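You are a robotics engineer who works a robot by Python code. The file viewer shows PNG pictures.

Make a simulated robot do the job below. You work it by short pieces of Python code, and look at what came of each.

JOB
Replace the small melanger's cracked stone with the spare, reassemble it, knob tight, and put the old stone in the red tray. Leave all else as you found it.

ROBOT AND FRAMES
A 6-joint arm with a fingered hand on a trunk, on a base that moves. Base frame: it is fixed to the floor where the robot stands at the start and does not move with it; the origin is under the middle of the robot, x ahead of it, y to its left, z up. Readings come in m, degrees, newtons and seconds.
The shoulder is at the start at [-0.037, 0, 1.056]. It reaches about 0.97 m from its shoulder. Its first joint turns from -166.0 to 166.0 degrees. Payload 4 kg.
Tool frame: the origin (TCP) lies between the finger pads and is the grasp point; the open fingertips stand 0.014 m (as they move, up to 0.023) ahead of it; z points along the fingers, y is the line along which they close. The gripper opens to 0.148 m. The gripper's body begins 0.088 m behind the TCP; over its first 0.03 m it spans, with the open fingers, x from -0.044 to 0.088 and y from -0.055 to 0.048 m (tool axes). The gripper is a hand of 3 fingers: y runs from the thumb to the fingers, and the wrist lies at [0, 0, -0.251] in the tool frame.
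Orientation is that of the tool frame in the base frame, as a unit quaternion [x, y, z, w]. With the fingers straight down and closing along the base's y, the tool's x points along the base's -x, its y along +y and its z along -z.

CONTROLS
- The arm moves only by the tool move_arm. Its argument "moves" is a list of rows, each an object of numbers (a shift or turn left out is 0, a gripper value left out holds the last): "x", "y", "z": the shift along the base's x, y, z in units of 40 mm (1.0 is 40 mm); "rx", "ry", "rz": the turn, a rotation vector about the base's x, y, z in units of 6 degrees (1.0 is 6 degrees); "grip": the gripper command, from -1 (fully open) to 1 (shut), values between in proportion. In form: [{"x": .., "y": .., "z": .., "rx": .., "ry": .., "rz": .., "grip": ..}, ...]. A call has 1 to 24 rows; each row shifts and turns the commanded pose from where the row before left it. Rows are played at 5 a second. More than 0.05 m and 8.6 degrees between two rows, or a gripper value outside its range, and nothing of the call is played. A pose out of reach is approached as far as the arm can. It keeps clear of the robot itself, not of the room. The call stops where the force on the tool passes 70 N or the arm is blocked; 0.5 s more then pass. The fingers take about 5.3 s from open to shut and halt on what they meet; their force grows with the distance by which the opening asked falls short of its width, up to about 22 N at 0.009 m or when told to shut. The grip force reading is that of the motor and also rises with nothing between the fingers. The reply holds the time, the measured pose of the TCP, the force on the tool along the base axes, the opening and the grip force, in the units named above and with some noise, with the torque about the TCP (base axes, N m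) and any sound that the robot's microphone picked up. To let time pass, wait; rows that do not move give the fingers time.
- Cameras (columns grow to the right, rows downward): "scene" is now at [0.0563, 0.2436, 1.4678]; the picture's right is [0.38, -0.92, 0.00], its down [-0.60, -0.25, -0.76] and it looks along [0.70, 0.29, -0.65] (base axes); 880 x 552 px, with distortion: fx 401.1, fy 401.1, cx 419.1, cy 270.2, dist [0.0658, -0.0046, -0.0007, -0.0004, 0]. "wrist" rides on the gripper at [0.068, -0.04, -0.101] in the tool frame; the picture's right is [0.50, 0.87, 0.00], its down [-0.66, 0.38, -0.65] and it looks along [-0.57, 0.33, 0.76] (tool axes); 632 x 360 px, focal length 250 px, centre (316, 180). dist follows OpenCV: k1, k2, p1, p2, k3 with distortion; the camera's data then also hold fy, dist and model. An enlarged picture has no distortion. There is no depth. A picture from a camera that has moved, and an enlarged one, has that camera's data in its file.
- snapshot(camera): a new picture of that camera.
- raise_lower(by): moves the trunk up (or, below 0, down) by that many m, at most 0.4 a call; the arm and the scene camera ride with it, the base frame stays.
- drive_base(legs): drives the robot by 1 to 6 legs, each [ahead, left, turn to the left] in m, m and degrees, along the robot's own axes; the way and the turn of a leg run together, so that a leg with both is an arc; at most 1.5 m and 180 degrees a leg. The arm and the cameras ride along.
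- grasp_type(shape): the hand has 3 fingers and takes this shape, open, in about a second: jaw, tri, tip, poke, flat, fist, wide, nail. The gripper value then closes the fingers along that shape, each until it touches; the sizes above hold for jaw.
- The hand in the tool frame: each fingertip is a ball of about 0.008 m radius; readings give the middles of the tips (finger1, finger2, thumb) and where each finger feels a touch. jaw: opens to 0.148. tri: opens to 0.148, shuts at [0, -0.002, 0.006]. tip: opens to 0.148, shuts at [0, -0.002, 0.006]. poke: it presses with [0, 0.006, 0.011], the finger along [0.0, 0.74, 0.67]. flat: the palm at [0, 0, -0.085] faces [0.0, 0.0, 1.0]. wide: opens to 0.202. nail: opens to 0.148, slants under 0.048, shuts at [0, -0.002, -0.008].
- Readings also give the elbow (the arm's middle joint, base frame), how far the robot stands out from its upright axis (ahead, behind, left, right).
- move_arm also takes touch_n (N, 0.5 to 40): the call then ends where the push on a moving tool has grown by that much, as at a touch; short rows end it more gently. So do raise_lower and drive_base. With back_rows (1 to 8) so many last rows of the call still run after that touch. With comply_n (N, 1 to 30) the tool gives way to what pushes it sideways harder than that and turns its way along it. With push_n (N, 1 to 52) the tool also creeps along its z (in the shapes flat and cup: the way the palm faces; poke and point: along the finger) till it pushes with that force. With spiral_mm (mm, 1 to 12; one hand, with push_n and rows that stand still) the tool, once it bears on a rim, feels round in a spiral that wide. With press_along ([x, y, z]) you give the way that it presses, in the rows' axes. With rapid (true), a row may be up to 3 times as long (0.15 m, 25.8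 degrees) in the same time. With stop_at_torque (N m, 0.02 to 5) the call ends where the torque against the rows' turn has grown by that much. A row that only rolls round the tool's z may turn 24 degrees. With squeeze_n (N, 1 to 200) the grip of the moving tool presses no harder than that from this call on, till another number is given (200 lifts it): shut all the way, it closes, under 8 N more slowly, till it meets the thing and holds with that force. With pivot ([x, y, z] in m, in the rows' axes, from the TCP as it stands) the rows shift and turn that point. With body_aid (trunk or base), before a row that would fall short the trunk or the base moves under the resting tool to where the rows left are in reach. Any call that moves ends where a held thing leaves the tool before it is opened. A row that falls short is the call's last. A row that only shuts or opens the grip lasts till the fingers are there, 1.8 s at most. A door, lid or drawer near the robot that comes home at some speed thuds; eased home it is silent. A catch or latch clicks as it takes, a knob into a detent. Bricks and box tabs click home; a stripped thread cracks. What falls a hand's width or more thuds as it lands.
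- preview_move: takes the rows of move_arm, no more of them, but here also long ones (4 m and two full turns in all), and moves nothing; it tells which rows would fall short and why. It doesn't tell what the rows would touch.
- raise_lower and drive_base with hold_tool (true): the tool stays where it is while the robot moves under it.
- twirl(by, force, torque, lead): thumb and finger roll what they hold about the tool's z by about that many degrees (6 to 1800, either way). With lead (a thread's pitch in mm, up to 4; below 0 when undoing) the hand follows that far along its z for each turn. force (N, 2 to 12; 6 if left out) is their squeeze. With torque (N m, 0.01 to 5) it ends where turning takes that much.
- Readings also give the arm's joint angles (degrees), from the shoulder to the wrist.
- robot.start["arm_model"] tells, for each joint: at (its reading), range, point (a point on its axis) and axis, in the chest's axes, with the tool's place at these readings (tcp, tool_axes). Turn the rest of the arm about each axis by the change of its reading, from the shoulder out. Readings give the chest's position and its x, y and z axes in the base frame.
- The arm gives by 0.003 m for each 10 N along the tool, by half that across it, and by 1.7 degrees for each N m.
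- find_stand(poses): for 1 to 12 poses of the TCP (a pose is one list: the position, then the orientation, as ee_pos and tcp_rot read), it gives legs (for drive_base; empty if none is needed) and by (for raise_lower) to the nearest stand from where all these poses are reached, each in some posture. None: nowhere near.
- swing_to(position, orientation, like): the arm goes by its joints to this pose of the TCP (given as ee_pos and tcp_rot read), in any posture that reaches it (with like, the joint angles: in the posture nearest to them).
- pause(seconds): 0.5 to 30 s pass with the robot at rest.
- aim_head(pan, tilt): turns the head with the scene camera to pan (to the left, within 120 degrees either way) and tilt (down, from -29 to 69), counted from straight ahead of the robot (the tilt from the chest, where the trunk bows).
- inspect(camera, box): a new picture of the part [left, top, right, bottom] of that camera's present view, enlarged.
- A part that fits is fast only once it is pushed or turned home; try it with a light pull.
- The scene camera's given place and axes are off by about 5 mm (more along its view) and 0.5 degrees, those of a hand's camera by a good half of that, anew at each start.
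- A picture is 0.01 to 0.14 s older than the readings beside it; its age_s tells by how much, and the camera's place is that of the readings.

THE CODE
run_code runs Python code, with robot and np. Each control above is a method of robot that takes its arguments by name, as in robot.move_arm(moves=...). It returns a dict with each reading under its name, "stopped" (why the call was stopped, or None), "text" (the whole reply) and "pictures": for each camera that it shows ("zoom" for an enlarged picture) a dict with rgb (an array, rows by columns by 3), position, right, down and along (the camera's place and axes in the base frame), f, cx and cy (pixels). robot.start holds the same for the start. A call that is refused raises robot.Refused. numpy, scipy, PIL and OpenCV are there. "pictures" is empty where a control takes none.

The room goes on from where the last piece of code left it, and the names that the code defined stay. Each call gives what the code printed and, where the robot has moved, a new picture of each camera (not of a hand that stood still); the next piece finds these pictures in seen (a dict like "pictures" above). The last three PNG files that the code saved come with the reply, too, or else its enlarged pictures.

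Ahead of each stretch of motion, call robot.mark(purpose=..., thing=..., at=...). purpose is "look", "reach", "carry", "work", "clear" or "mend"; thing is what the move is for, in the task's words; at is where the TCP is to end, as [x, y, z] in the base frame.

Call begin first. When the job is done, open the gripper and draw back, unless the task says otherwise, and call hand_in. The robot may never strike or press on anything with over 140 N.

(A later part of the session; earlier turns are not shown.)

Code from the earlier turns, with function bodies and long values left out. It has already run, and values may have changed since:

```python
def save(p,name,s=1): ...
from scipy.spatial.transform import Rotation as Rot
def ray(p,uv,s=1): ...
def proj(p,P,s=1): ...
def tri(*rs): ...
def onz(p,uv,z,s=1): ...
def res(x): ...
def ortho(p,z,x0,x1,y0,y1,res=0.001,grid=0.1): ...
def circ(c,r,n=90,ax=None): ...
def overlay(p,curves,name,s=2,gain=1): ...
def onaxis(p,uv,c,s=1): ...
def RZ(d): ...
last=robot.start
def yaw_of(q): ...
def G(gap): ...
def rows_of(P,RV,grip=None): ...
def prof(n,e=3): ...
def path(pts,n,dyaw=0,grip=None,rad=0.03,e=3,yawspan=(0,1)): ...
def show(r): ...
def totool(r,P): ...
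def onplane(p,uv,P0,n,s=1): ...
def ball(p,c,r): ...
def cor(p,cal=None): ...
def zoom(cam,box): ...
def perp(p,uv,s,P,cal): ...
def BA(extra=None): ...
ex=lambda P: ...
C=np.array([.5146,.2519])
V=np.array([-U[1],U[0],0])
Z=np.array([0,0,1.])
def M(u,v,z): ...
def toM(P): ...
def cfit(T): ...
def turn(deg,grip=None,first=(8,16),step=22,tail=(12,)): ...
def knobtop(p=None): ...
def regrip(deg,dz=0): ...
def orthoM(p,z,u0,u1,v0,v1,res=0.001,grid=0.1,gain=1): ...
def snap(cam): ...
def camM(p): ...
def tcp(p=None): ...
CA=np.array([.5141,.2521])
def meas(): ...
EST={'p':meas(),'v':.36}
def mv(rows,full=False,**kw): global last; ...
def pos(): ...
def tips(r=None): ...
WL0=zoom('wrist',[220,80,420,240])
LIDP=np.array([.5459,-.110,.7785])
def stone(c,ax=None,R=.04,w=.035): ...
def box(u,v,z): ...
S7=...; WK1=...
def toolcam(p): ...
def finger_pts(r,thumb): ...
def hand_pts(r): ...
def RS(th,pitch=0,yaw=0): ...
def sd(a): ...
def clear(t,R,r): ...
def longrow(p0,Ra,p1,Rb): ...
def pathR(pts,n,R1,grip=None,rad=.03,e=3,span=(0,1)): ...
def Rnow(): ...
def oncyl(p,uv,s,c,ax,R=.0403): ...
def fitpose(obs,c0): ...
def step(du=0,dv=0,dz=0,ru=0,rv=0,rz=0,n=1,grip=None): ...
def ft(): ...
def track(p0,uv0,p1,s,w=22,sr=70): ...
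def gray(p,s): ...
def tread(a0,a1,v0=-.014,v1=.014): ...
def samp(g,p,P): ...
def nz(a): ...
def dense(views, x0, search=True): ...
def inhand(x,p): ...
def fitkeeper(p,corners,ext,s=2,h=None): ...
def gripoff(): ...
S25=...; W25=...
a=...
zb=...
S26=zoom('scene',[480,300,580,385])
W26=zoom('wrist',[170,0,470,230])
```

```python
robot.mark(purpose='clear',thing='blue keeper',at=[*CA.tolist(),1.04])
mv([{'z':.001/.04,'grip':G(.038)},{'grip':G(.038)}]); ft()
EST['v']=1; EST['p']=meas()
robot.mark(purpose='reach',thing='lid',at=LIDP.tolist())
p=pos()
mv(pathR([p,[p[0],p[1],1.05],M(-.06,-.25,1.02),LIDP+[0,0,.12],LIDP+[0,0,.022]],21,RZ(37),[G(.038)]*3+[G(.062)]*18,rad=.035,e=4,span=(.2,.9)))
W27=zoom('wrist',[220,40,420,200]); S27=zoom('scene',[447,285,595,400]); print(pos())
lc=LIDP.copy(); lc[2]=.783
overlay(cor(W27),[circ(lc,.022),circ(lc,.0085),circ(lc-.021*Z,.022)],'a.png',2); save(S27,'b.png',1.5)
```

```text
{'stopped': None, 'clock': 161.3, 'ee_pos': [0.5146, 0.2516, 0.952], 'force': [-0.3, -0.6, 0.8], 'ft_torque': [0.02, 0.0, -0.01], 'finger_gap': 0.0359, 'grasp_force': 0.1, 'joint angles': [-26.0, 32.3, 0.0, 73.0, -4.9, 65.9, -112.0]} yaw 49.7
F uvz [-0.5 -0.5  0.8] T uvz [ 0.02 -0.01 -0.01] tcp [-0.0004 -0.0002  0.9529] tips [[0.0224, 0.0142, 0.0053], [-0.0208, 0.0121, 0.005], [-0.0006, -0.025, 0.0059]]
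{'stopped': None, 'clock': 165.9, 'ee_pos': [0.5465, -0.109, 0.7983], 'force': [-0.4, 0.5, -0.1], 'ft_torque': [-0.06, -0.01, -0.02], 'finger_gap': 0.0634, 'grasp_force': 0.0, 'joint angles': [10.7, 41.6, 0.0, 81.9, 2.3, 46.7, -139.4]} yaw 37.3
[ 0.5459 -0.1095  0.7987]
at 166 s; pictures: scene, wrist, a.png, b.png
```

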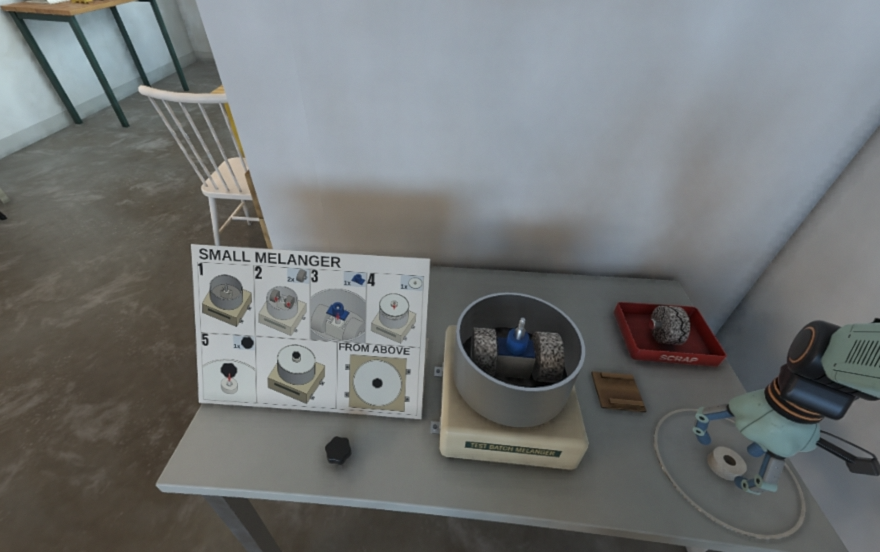

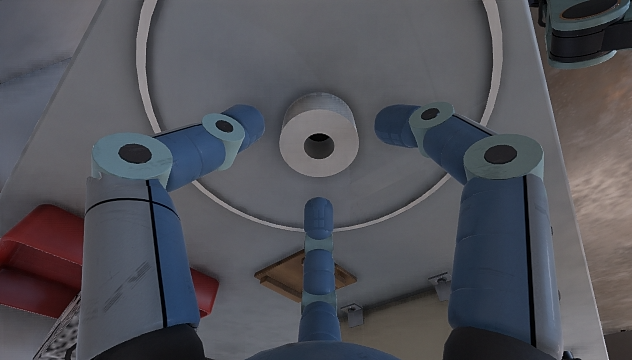

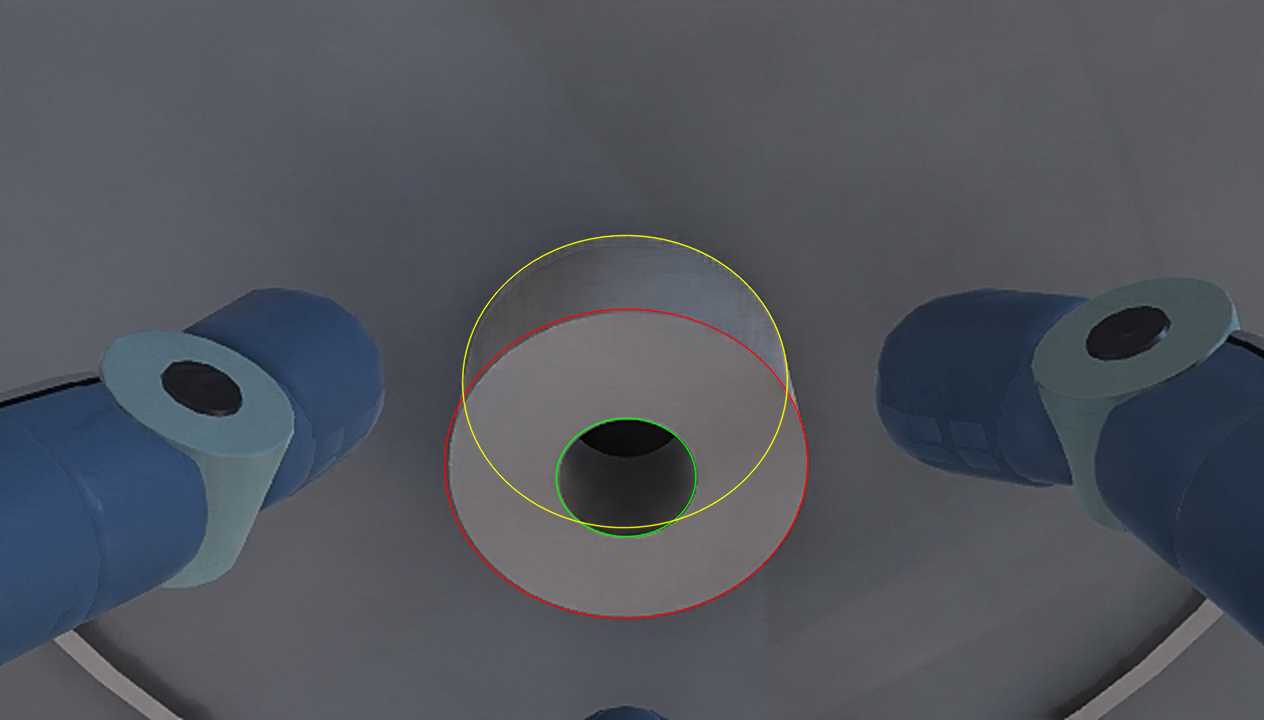

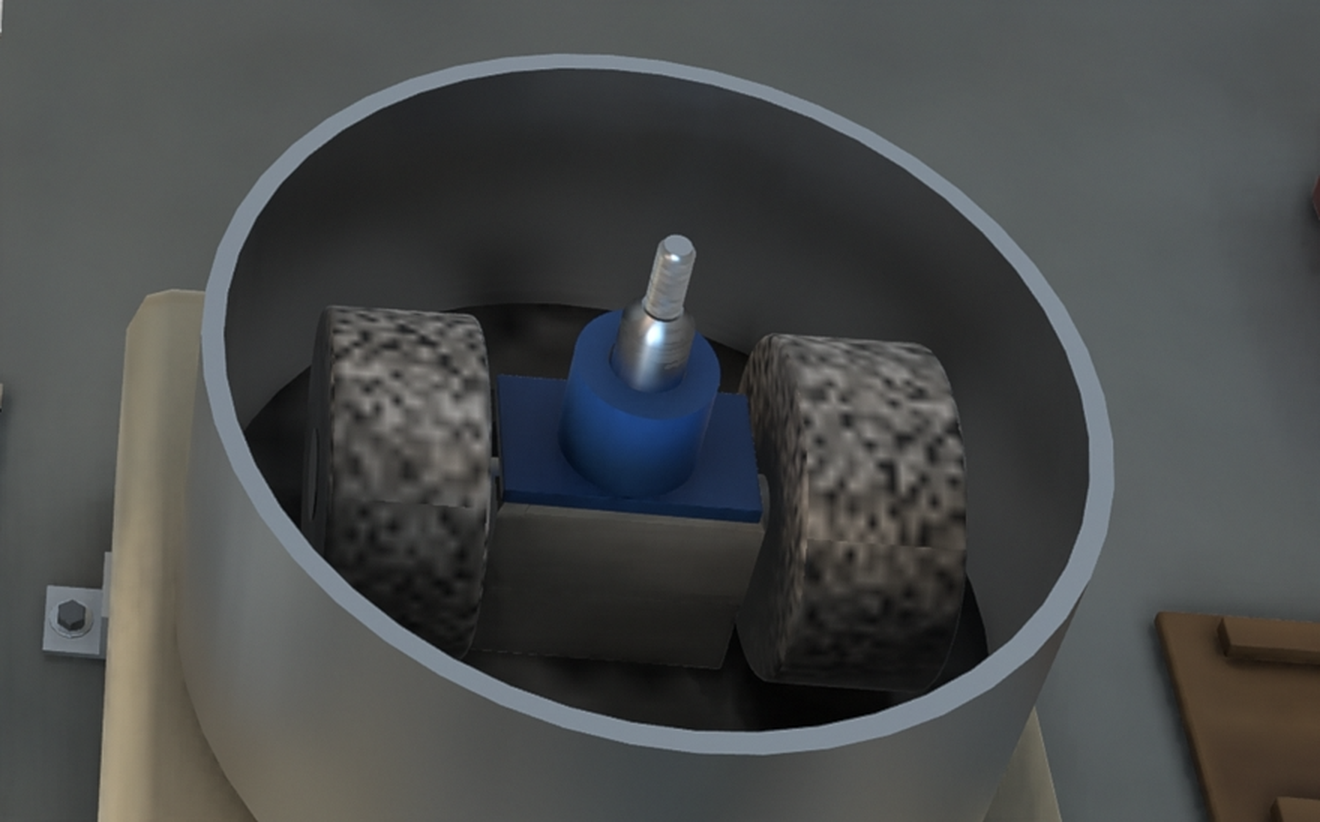

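```python
mv(path([pos(),LIDP+[0,0,.0005]],4,0,[G(.062)]*2+[G(.054)]*2,e=1)+[{'grip':1}],squeeze_n=20); ft(); print(last.get('touch'))
o=gripoff(); print(o)
if last['finger_gap']>.034 and not last['stopped']:
    tgt=np.array([*CA,.9785])-Rot.from_euler('z',10,degrees=True).apply(o)
    robot.mark(purpose='carry',thing='lid',at=tgt.tolist())
    mv(path([pos(),pos()+[0,0,.16],M(-.06,-.27,1.055),tgt+[0,0,.078],tgt+[0,0,.048]],21,10,rad=.06,e=4)); ft()
    W28=zoom('wrist',[90,0,550,270]); S28=zoom('scene',[445,255,615,400]); print(pos(),gripoff())
    lc=pos()+gripoff(); cvl=[circ(lc+.0045*Z,.022),circ(lc-.0155*Z,.101),circ([*C,.96],.0945),box(.017,.029,.9323)]
    overlay(cor(W28),cvl,'a.png',2.5); overlay(cor(S28),cvl,'b.png',2)
```

```text
{'stopped': None, 'clock': 168.1, 'ee_pos': [0.5469, -0.1104, 0.7791], 'force': [0.2, -0.1, 0.7], 'ft_torque': [0.0, -0.01, 0.0], 'finger_gap': 0.0397, 'grasp_force': 20.3, 'joint angles': [10.7, 43.5, 0.0, 81.7, 2.4, 44.9, -139.6]} yaw 37.3
F uvz [ 0.2 -0.2  0.7] T uvz [-0.   -0.01  0.  ] tcp [-0.0759 -0.3555  0.7796] tips [[0.0237, 0.0131, 0.0051], [-0.0246, 0.014, 0.0057], [-0.0002, -0.025, 0.0044]]
[[0.0194, 0.0124, 0.0056], [-0.0191, 0.0133, 0.0041], [-0.0003, -0.0201, 0.0047]]
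[-0.0006  0.0019  0.    ]
{'stopped': None, 'clock': 172.8, 'ee_pos': [0.5126, 0.2492, 1.0274], 'force': [-0.3, -0.6, -2.2], 'ft_torque': [0.02, 0.01, 0.0], 'finger_gap': 0.0401, 'grasp_force': 19.7, 'joint angles': [-26.4, 28.6, 0.0, 66.8, -4.8, 75.4, -110.1]} yaw 47.4
F uvz [-0.5 -0.5 -2.2] T uvz [0.02 0.   0.  ] tcp [-0.0028 -0.002   1.0279] tips [[0.0228, 0.0145, 0.0047], [-0.0246, 0.014, 0.0057], [-0.0002, -0.025, 0.0044]]
[0.5132 0.2495 1.0276] [-0.0008  0.0018  0.    ]
at 173 s; pictures: scene, wrist, a.png, b.png
```

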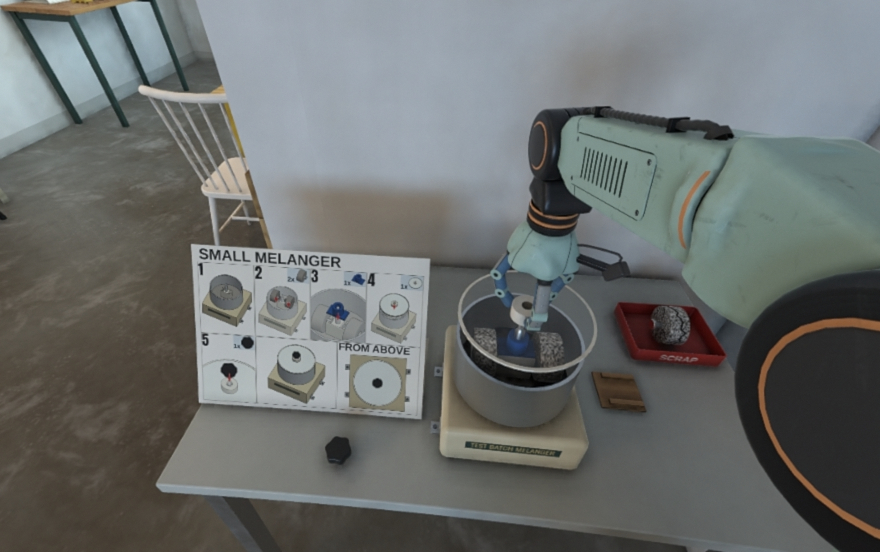

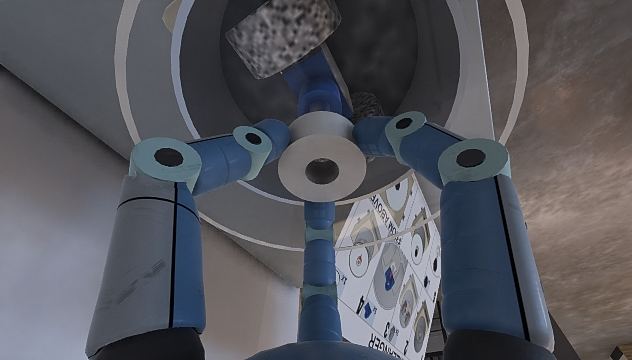

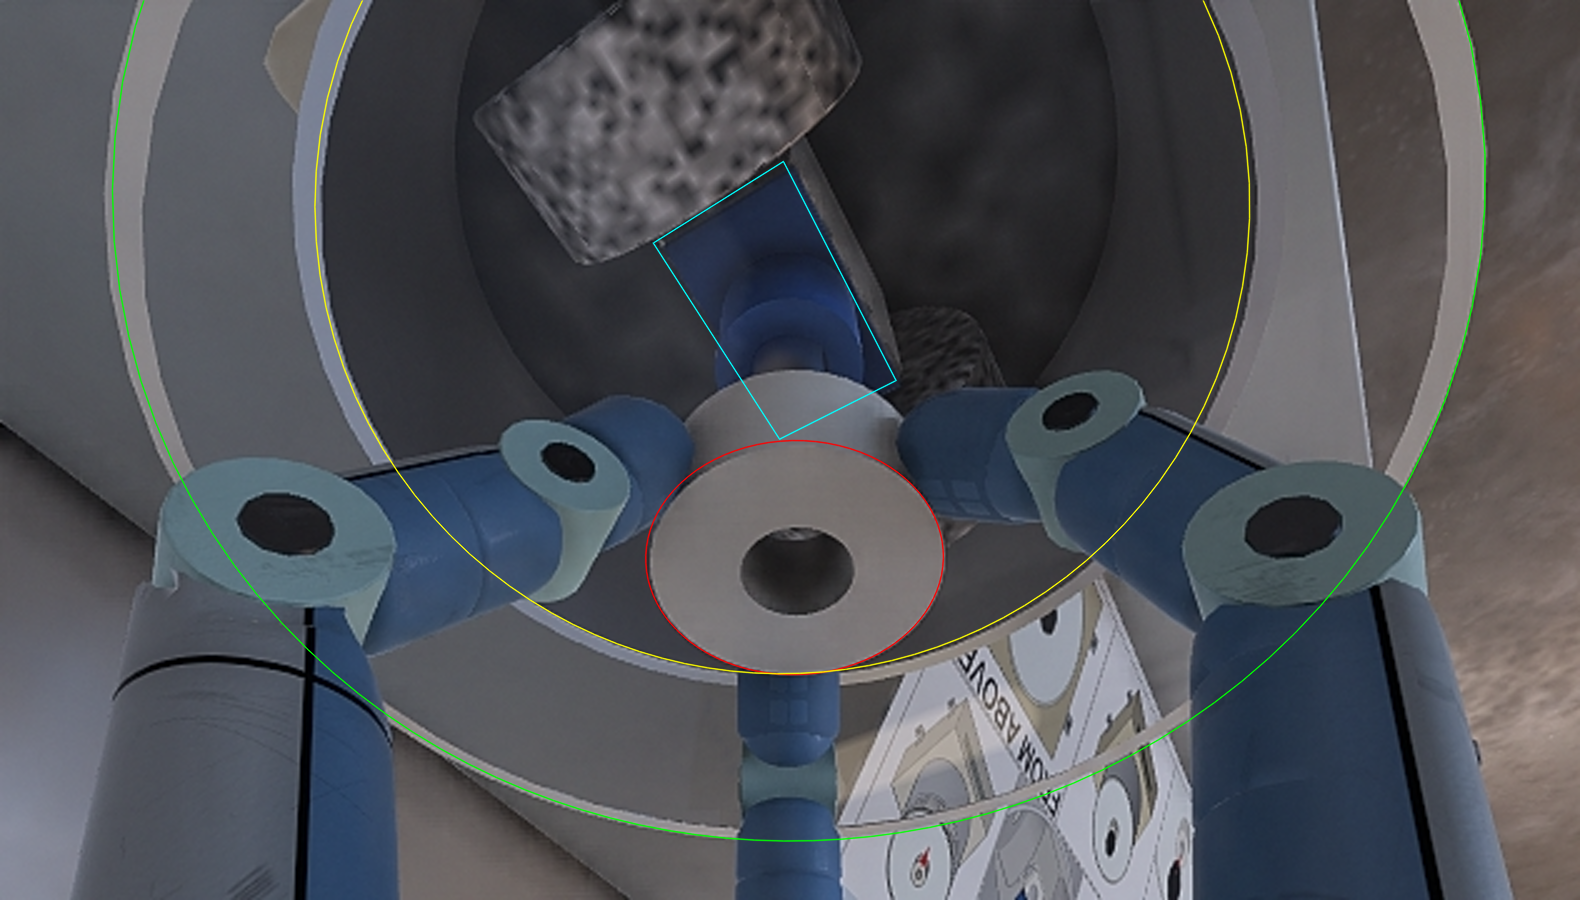

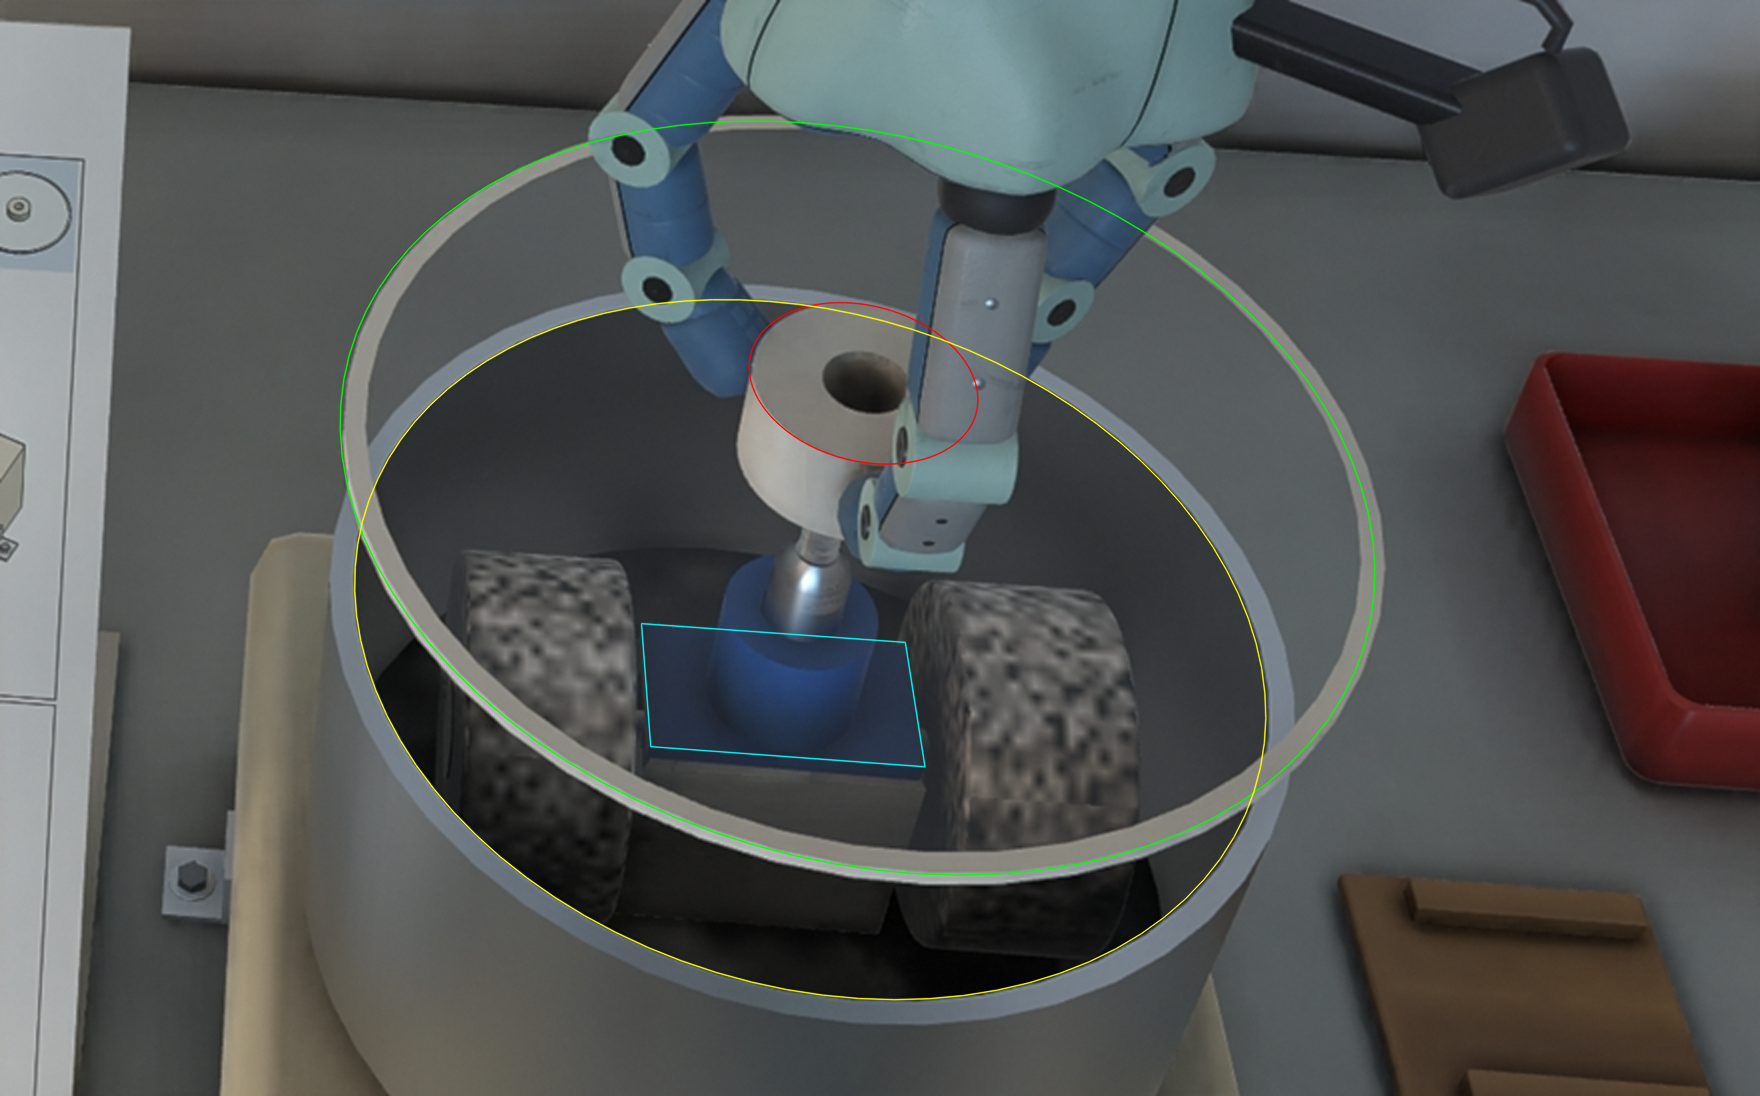

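```python
mv([{'x':.0016/.04,'y':.0014/.04,'z':-.004/.04}]+step(dz=-.04,n=8)+step(dz=-.009,n=6),touch_n=6); ft()
S29=zoom('scene',[447,285,595,400]); W29=zoom('wrist',[220,80,420,240])
overlay(cor(S29),[circ([*C,.983],.022),circ([*C,.961],.022)],'a.png',2); save(W29,'b.png',1.5); save(WL0,'c.png',1.5)
```

```text
{'stopped': "stopped in row 15: the force on the tool changed by as much as was asked; the commanded pose now lies on the row's line, as far along as the tool got", 'clock': 176.2, 'ee_pos': [0.515, 0.2511, 0.9792], 'force': [-1.4, 0.1, 0.3], 'ft_torque': [0.05, 0.0, 0.03], 'finger_gap': 0.0402, 'grasp_force': 20.2, 'joint angles': [-26.1, 30.8, 0.0, 71.0, -4.9, 69.1, -109.9]} yaw 47.4
F uvz [-1.3  0.5  0.3] T uvz [ 0.05 -0.01  0.03] tcp [-0.0001 -0.0015  0.9787] tips [[0.0228, 0.0145, 0.0047], [-0.0238, 0.0148, 0.0048], [-0.0002, -0.025, 0.0044]]
at 176 s; pictures: scene, wrist, a.png, b.png, c.png
```

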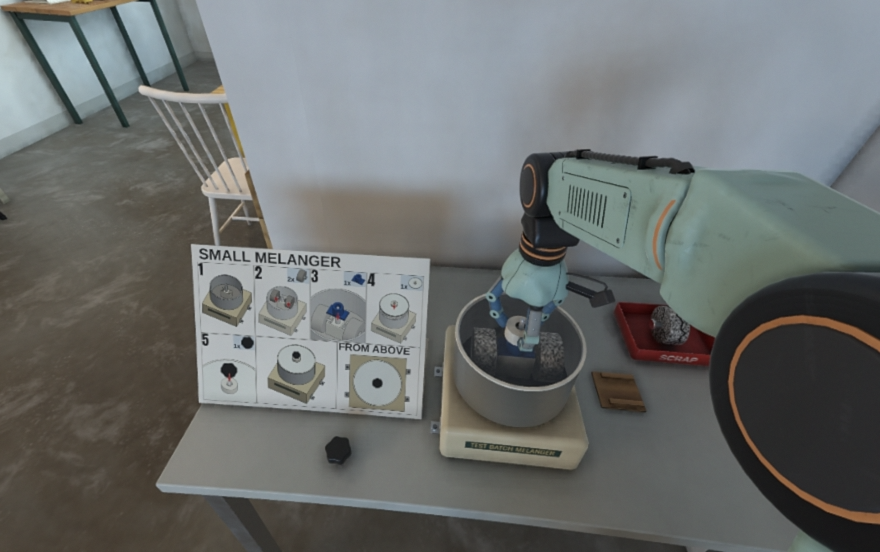

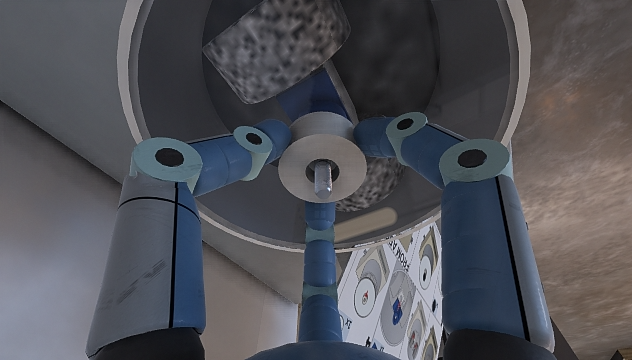

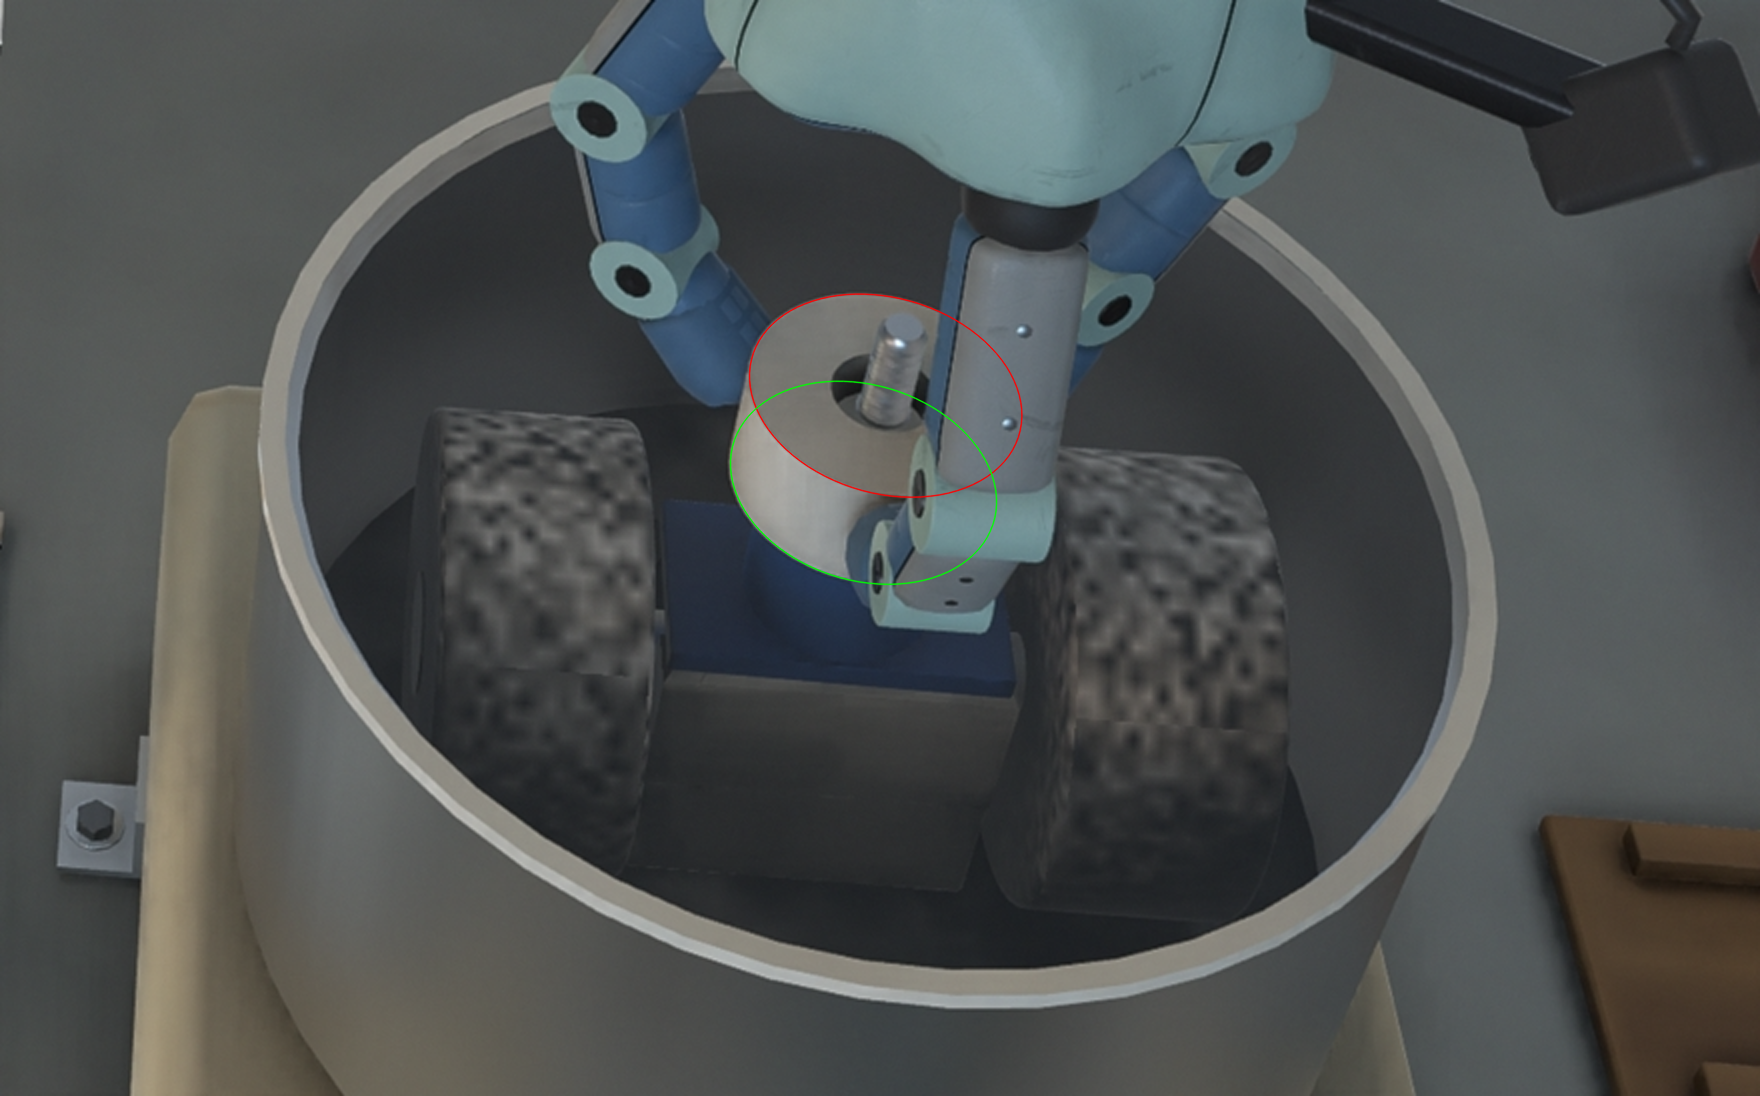

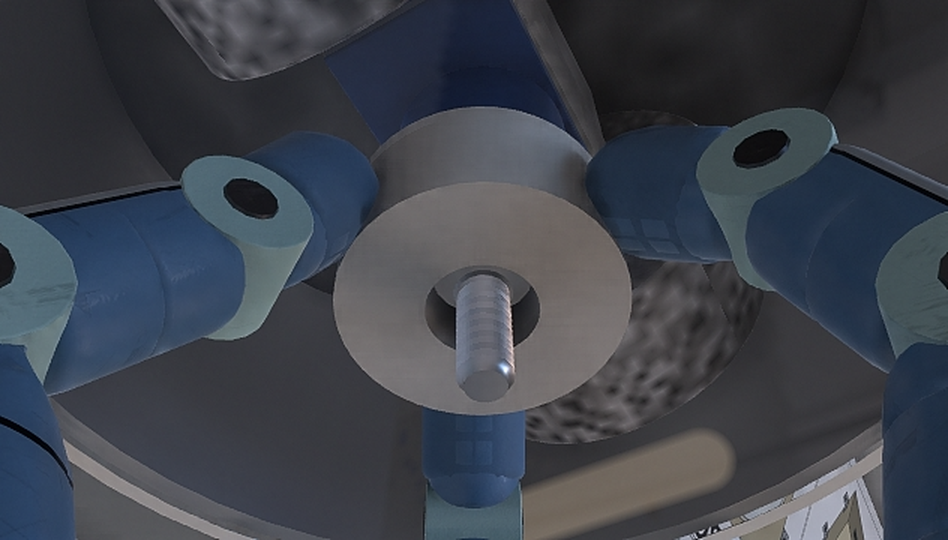

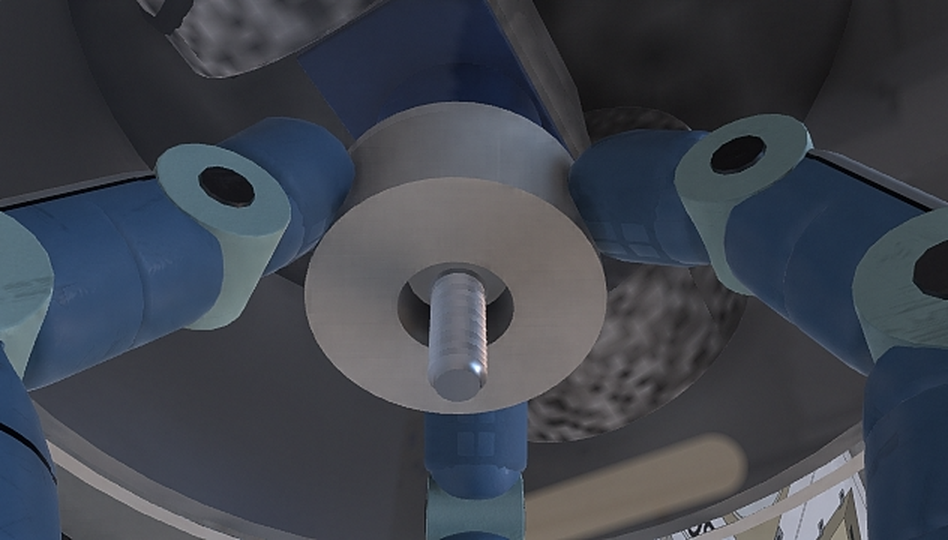

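```python
robot.mark(purpose='clear',thing='lid',at=[*CA.tolist(),1.04])
mv([{'grip':G(.06)}]); ft()
KG=np.array([.3106,.4896,.7848])
robot.mark(purpose='reach',thing='knob',at=KG.tolist())
p=pos()
mv(pathR([p,[p[0],p[1],1.05],M(-.12,.2,1.02),KG+[0,0,.12],KG+[0,0,.022]],20,RZ(46.5),G(.06),rad=.035,e=4))
W30=zoom('wrist',[220,60,420,220]); print(pos())
kc=KG.copy(); kc[2]=.7868
overlay(cor(W30),[circ(kc,.0215),circ(kc-.015*Z,.0215),circ(kc-.0263*Z,.014)],'a.png',2,gain=1.5)
```

```text
{'stopped': None, 'clock': 177.2, 'ee_pos': [0.5166, 0.2511, 0.9796], 'force': [-0.3, -0.2, -0.5], 'ft_torque': [-0.01, 0.03, 0.01], 'finger_gap': 0.0619, 'grasp_force': 0.1, 'joint angles': [-26.1, 31.0, 0.0, 70.8, -4.9, 69.1, -109.8]} yaw 47.4
F uvz [-1.  -0.1  0.4] T uvz [-0.    0.03  0.01] tcp [ 0.0016 -0.0019  0.9793] tips [[0.0335, 0.0188, 0.0058], [-0.0332, 0.0182, 0.0051], [0.0002, -0.0376, 0.0051]]
{'stopped': None, 'clock': 181.5, 'ee_pos': [0.3113, 0.4905, 0.8061], 'force': [-0.5, -0.3, 0.4], 'ft_torque': [0.02, 0.0, -0.03], 'finger_gap': 0.0614, 'grasp_force': 0.0, 'joint angles': [-55.1, 46.3, 0.0, 79.0, -10.9, 49.7, -74.6]} yaw 46.4
[0.3114 0.4903 0.806 ]
at 182 s; pictures: scene, wrist, a.png
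```

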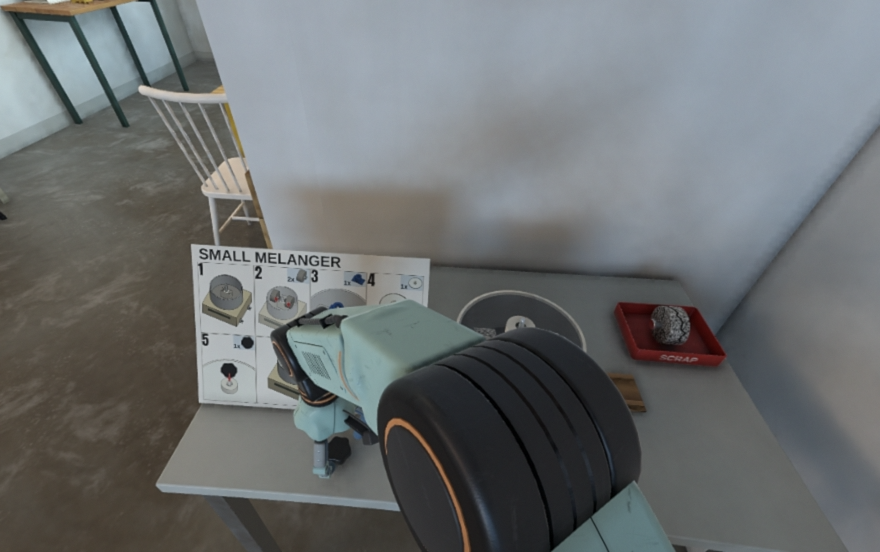

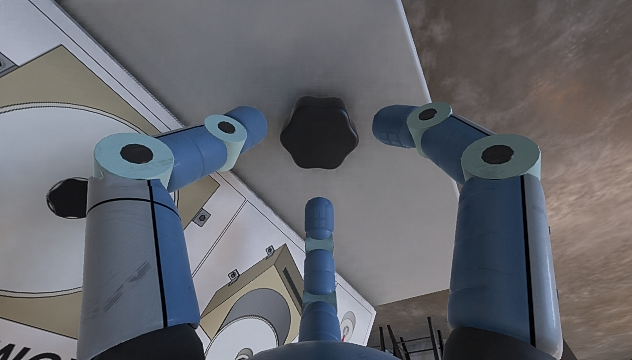

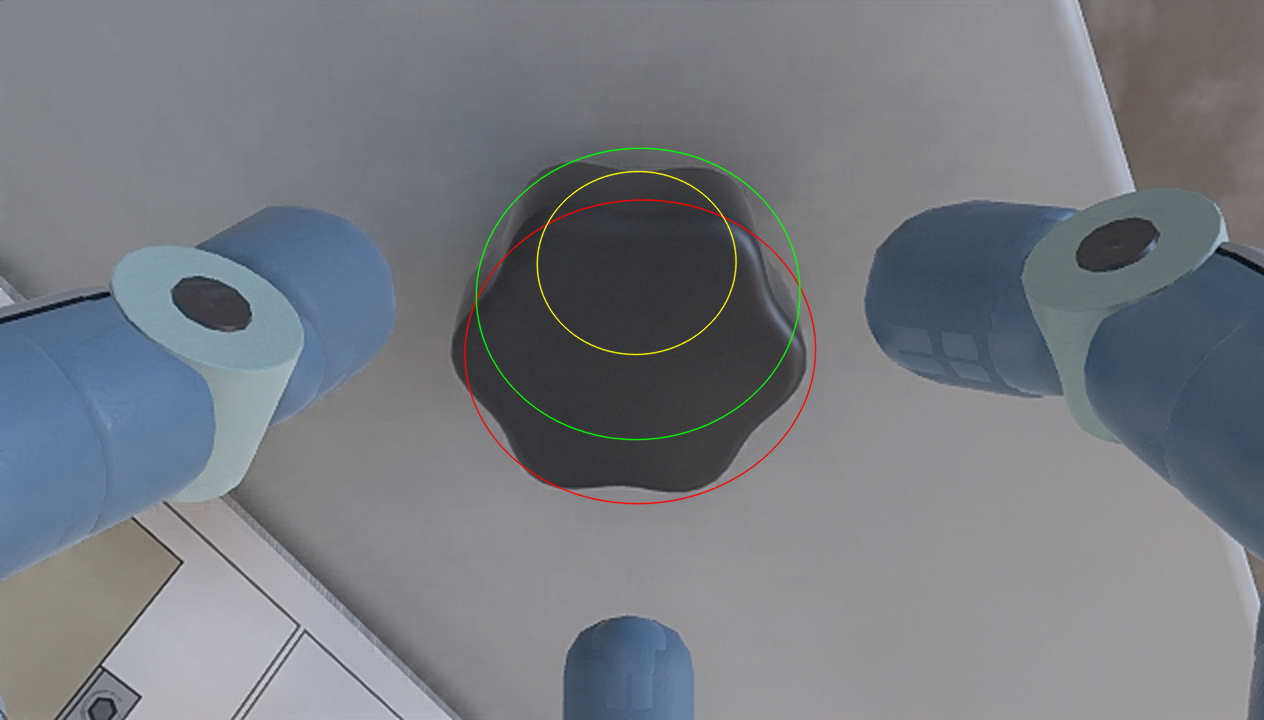

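```python
d=(kc+.0014*np.array([np.cos(np.radians(-13.5)),np.sin(np.radians(-13.5)),0]))-tcp(W30)[0]; print(d)
mv(path([pos(),pos()+[d[0],d[1],-.0212]],4,0,[G(.06)]*2+[G(.05)]*2,e=1)+[{'grip':1}],squeeze_n=20); ft(); print(last.get('touch'))
o=gripoff(); print(o)
if last['finger_gap']>.033 and not last['stopped']:
    tgt=np.array([*CA,1.0125])-Rot.from_euler('z',50,degrees=True).apply(o)
    robot.mark(purpose='carry',thing='knob',at=tgt.tolist())
    mv(path([pos(),pos()+[0,0,.13],M(-.12,.2,1.04),tgt+[0,0,.048],tgt+[0,0,.018]],20,50,rad=.05,e=4)); ft()
    W31=zoom('wrist',[220,40,420,210]); S31=zoom('scene',[485,285,565,355]); print(pos(),gripoff())
    lc=pos()+gripoff(); cvl=[circ(lc+.002*Z,.0215),circ(lc-.0243*Z,.014),circ([*C,.983],.022),circ([*C,.999],.004)]
    overlay(cor(W31),cvl,'a.png',2,gain=1.5); overlay(cor(S31),cvl,'b.png',2,gain=1.5)
```

```text
[-0.0002 -0.0014 -0.0185]
{'stopped': None, 'clock': 183.9, 'ee_pos': [0.3081, 0.4906, 0.7875], 'force': [0.1, 0.1, -0.9], 'ft_torque': [0.0, 0.0, 0.02], 'finger_gap': 0.0383, 'grasp_force': 19.9, 'joint angles': [-54.9, 47.8, 0.0, 79.8, -11.2, 47.5, -74.2]} yaw 46.4
F uvz [ 0.1  0.1 -0.9] T uvz [0.   0.   0.02] tcp [-0.1257  0.2879  0.7866] tips [[0.0209, 0.0122, 0.0051], [-0.0232, 0.0145, 0.0043], [-0.0002, -0.025, 0.005]]
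[[0.0165, 0.0121, 0.0039], [-0.0197, 0.0103, 0.0045], [-0.0009, -0.0202, 0.0043]]
[0.0009 0.0016 0.    ]
{'stopped': None, 'clock': 188.5, 'ee_pos': [0.5138, 0.2496, 1.031], 'force': [-0.9, -0.4, -0.6], 'ft_torque': [-0.01, 0.0, 0.01], 'finger_gap': 0.0383, 'grasp_force': 20.1, 'joint angles': [-26.3, 28.9, 0.0, 65.9, -4.5, 76.4, -159.2]} yaw 96.2
F uvz [-1.  -0.1 -0.6] T uvz [-0.01  0.    0.01] tcp [-0.0013 -0.0025  1.0308] tips [[0.0215, 0.0134, 0.0045], [-0.0238, 0.0129, 0.0044], [-0.0002, -0.025, 0.005]]
[0.5143 0.2495 1.0307] [-0.0009  0.0009  0.    ]
at 189 s; pictures: scene, wrist, a.png, b.png
```

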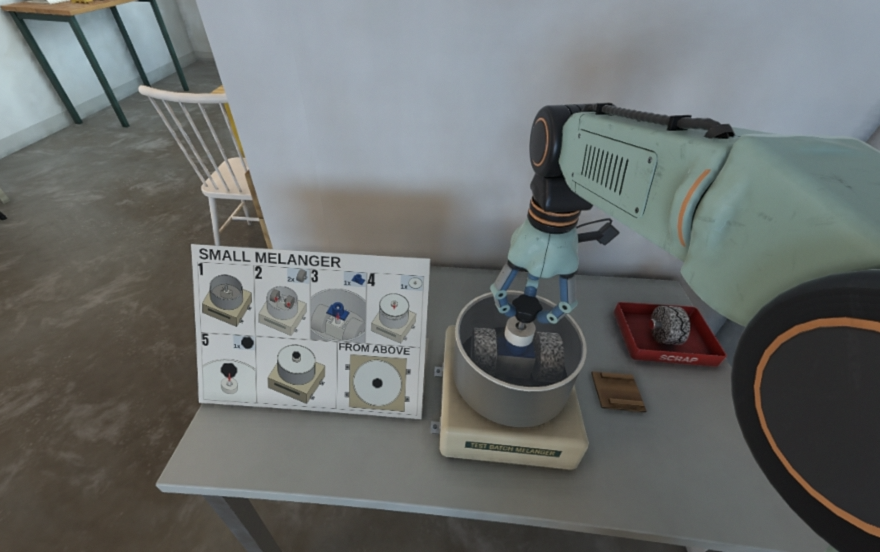

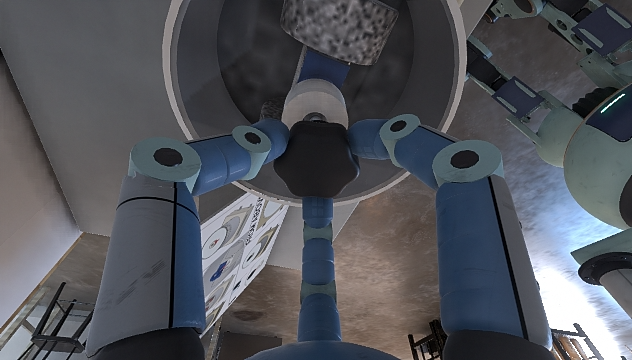

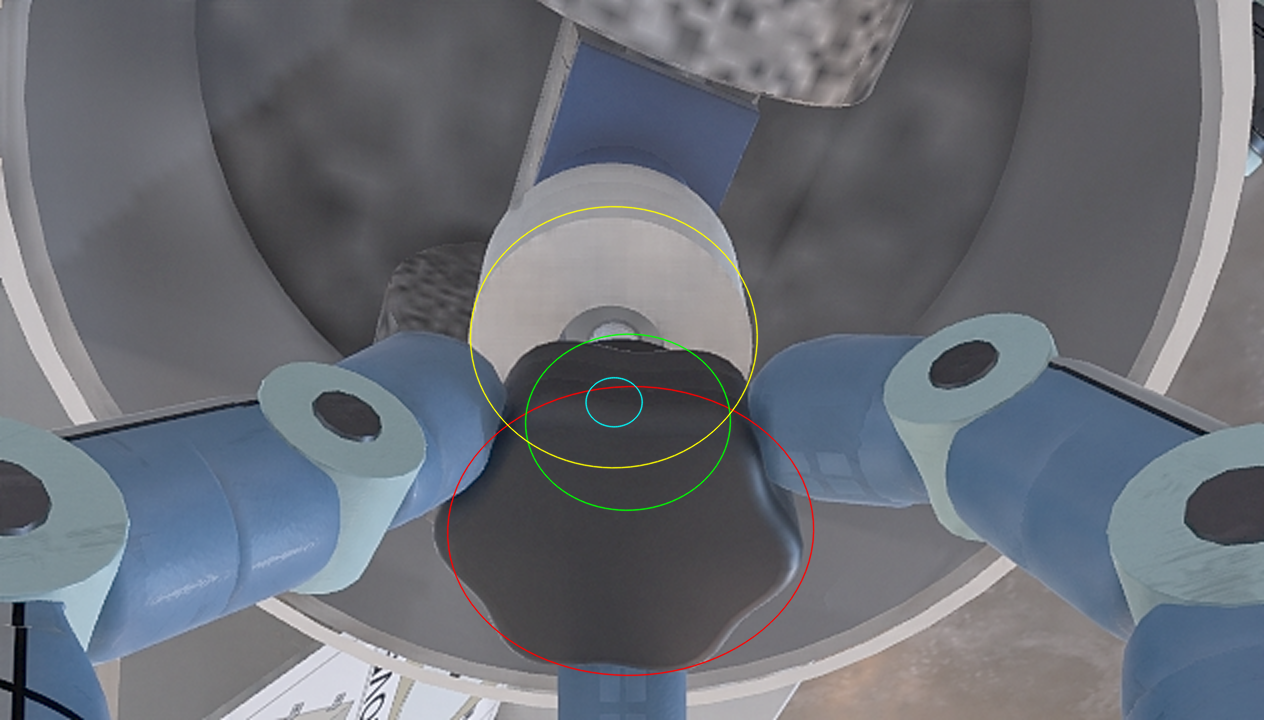

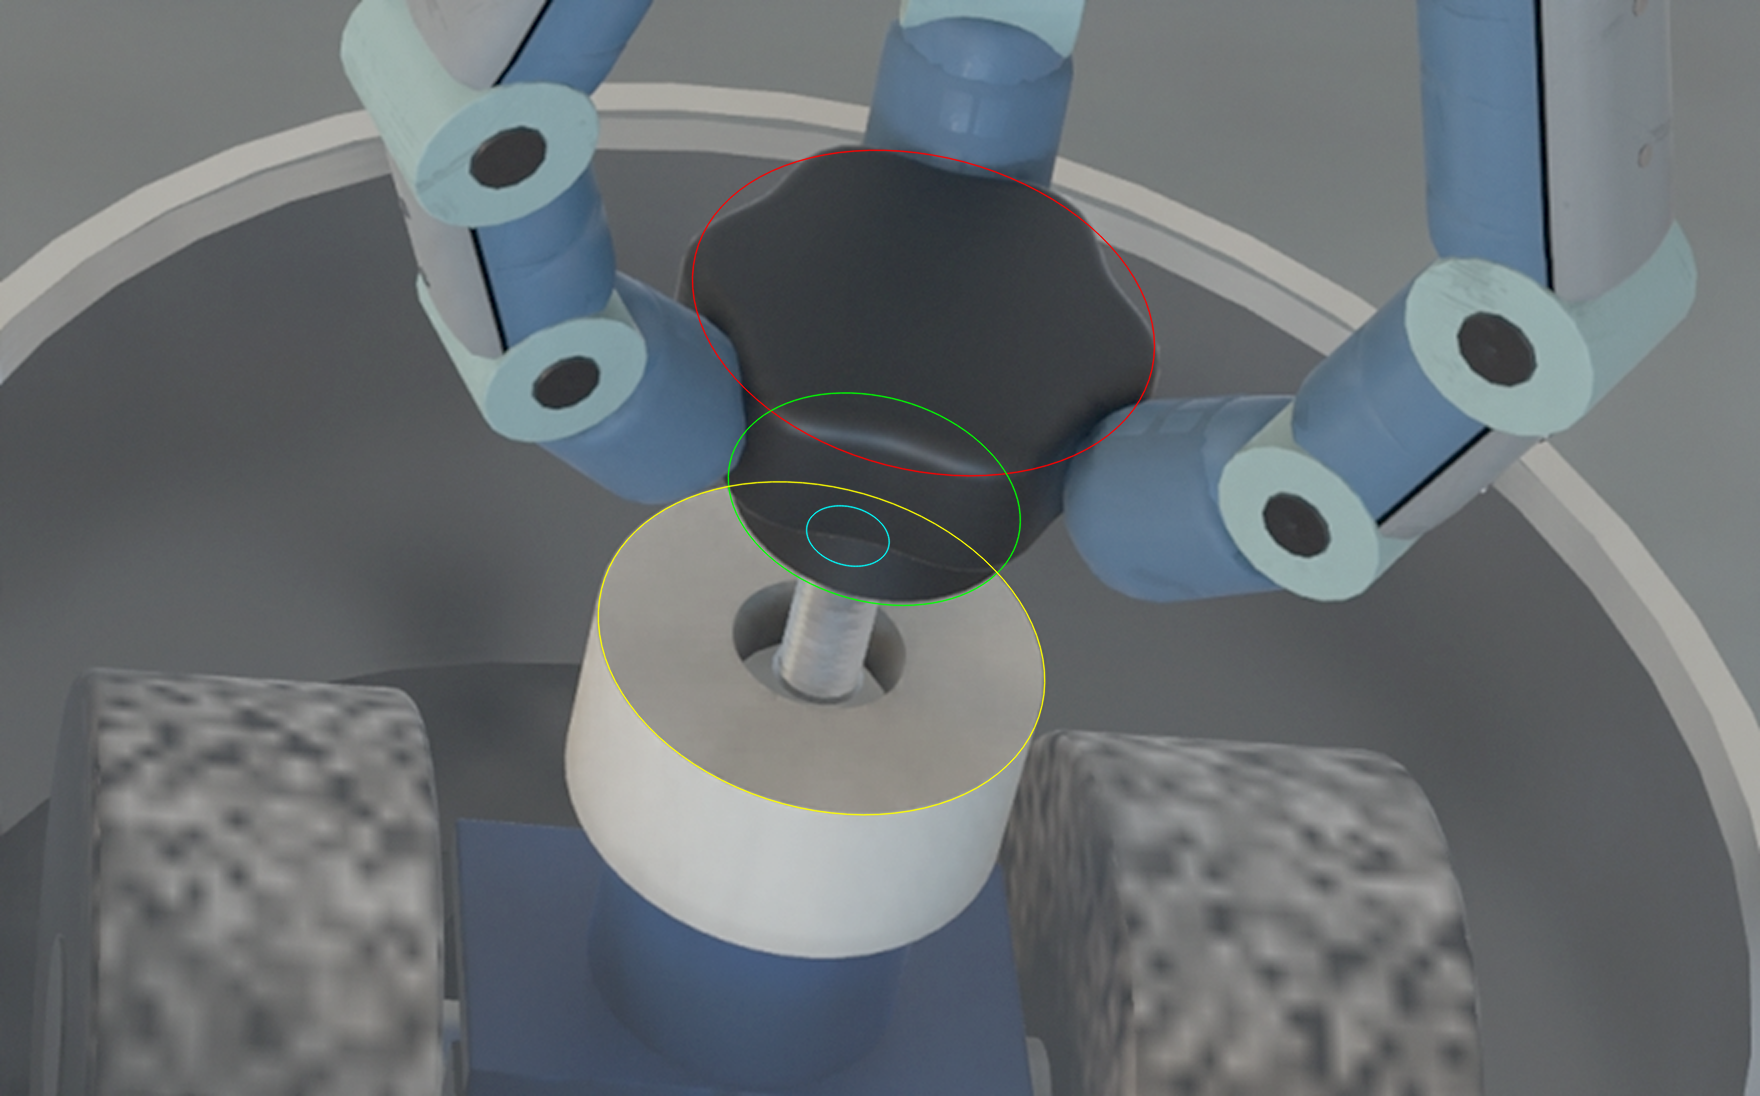

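```python
mv([{'x':.0002/.04,'y':.0015/.04,'z':-.003/.04}]+step(dz=-.02,n=10),touch_n=4); ft()
print(knobtop(),gripoff())
S32=zoom('scene',[485,285,565,355]); kb=knobtop()
overlay(cor(S32),[circ([*C,kb+.0263],.0215),circ([*C,kb],.014)],'a.png',1.5,gain=1.5)
```

```text
{'stopped': "stopped in row 10: the force on the tool changed by as much as was asked; the commanded pose now lies on the row's line, as far along as the tool got", 'clock': 191.1, 'ee_pos': [0.5147, 0.2509, 1.0132], 'force': [-1.3, -2.9, -0.2], 'ft_torque': [-0.02, 0.0, 0.0], 'finger_gap': 0.0387, 'grasp_force': 20.4, 'joint angles': [-26.4, 29.9, 0.0, 67.1, -4.7, 74.4, -158.9]} yaw 96.2
F uvz [-2.1 -2.4 -0.2] T uvz [-0.02  0.01  0.  ] tcp [ 0.0005 -0.0013  1.013 ] tips [[0.0215, 0.0133, 0.0054], [-0.0232, 0.0142, 0.0049], [-0.0002, -0.025, 0.005]]
0.9875999999999985 [-0.001  0.001  0.   ]
at 191 s; pictures: scene, wrist, a.png
```

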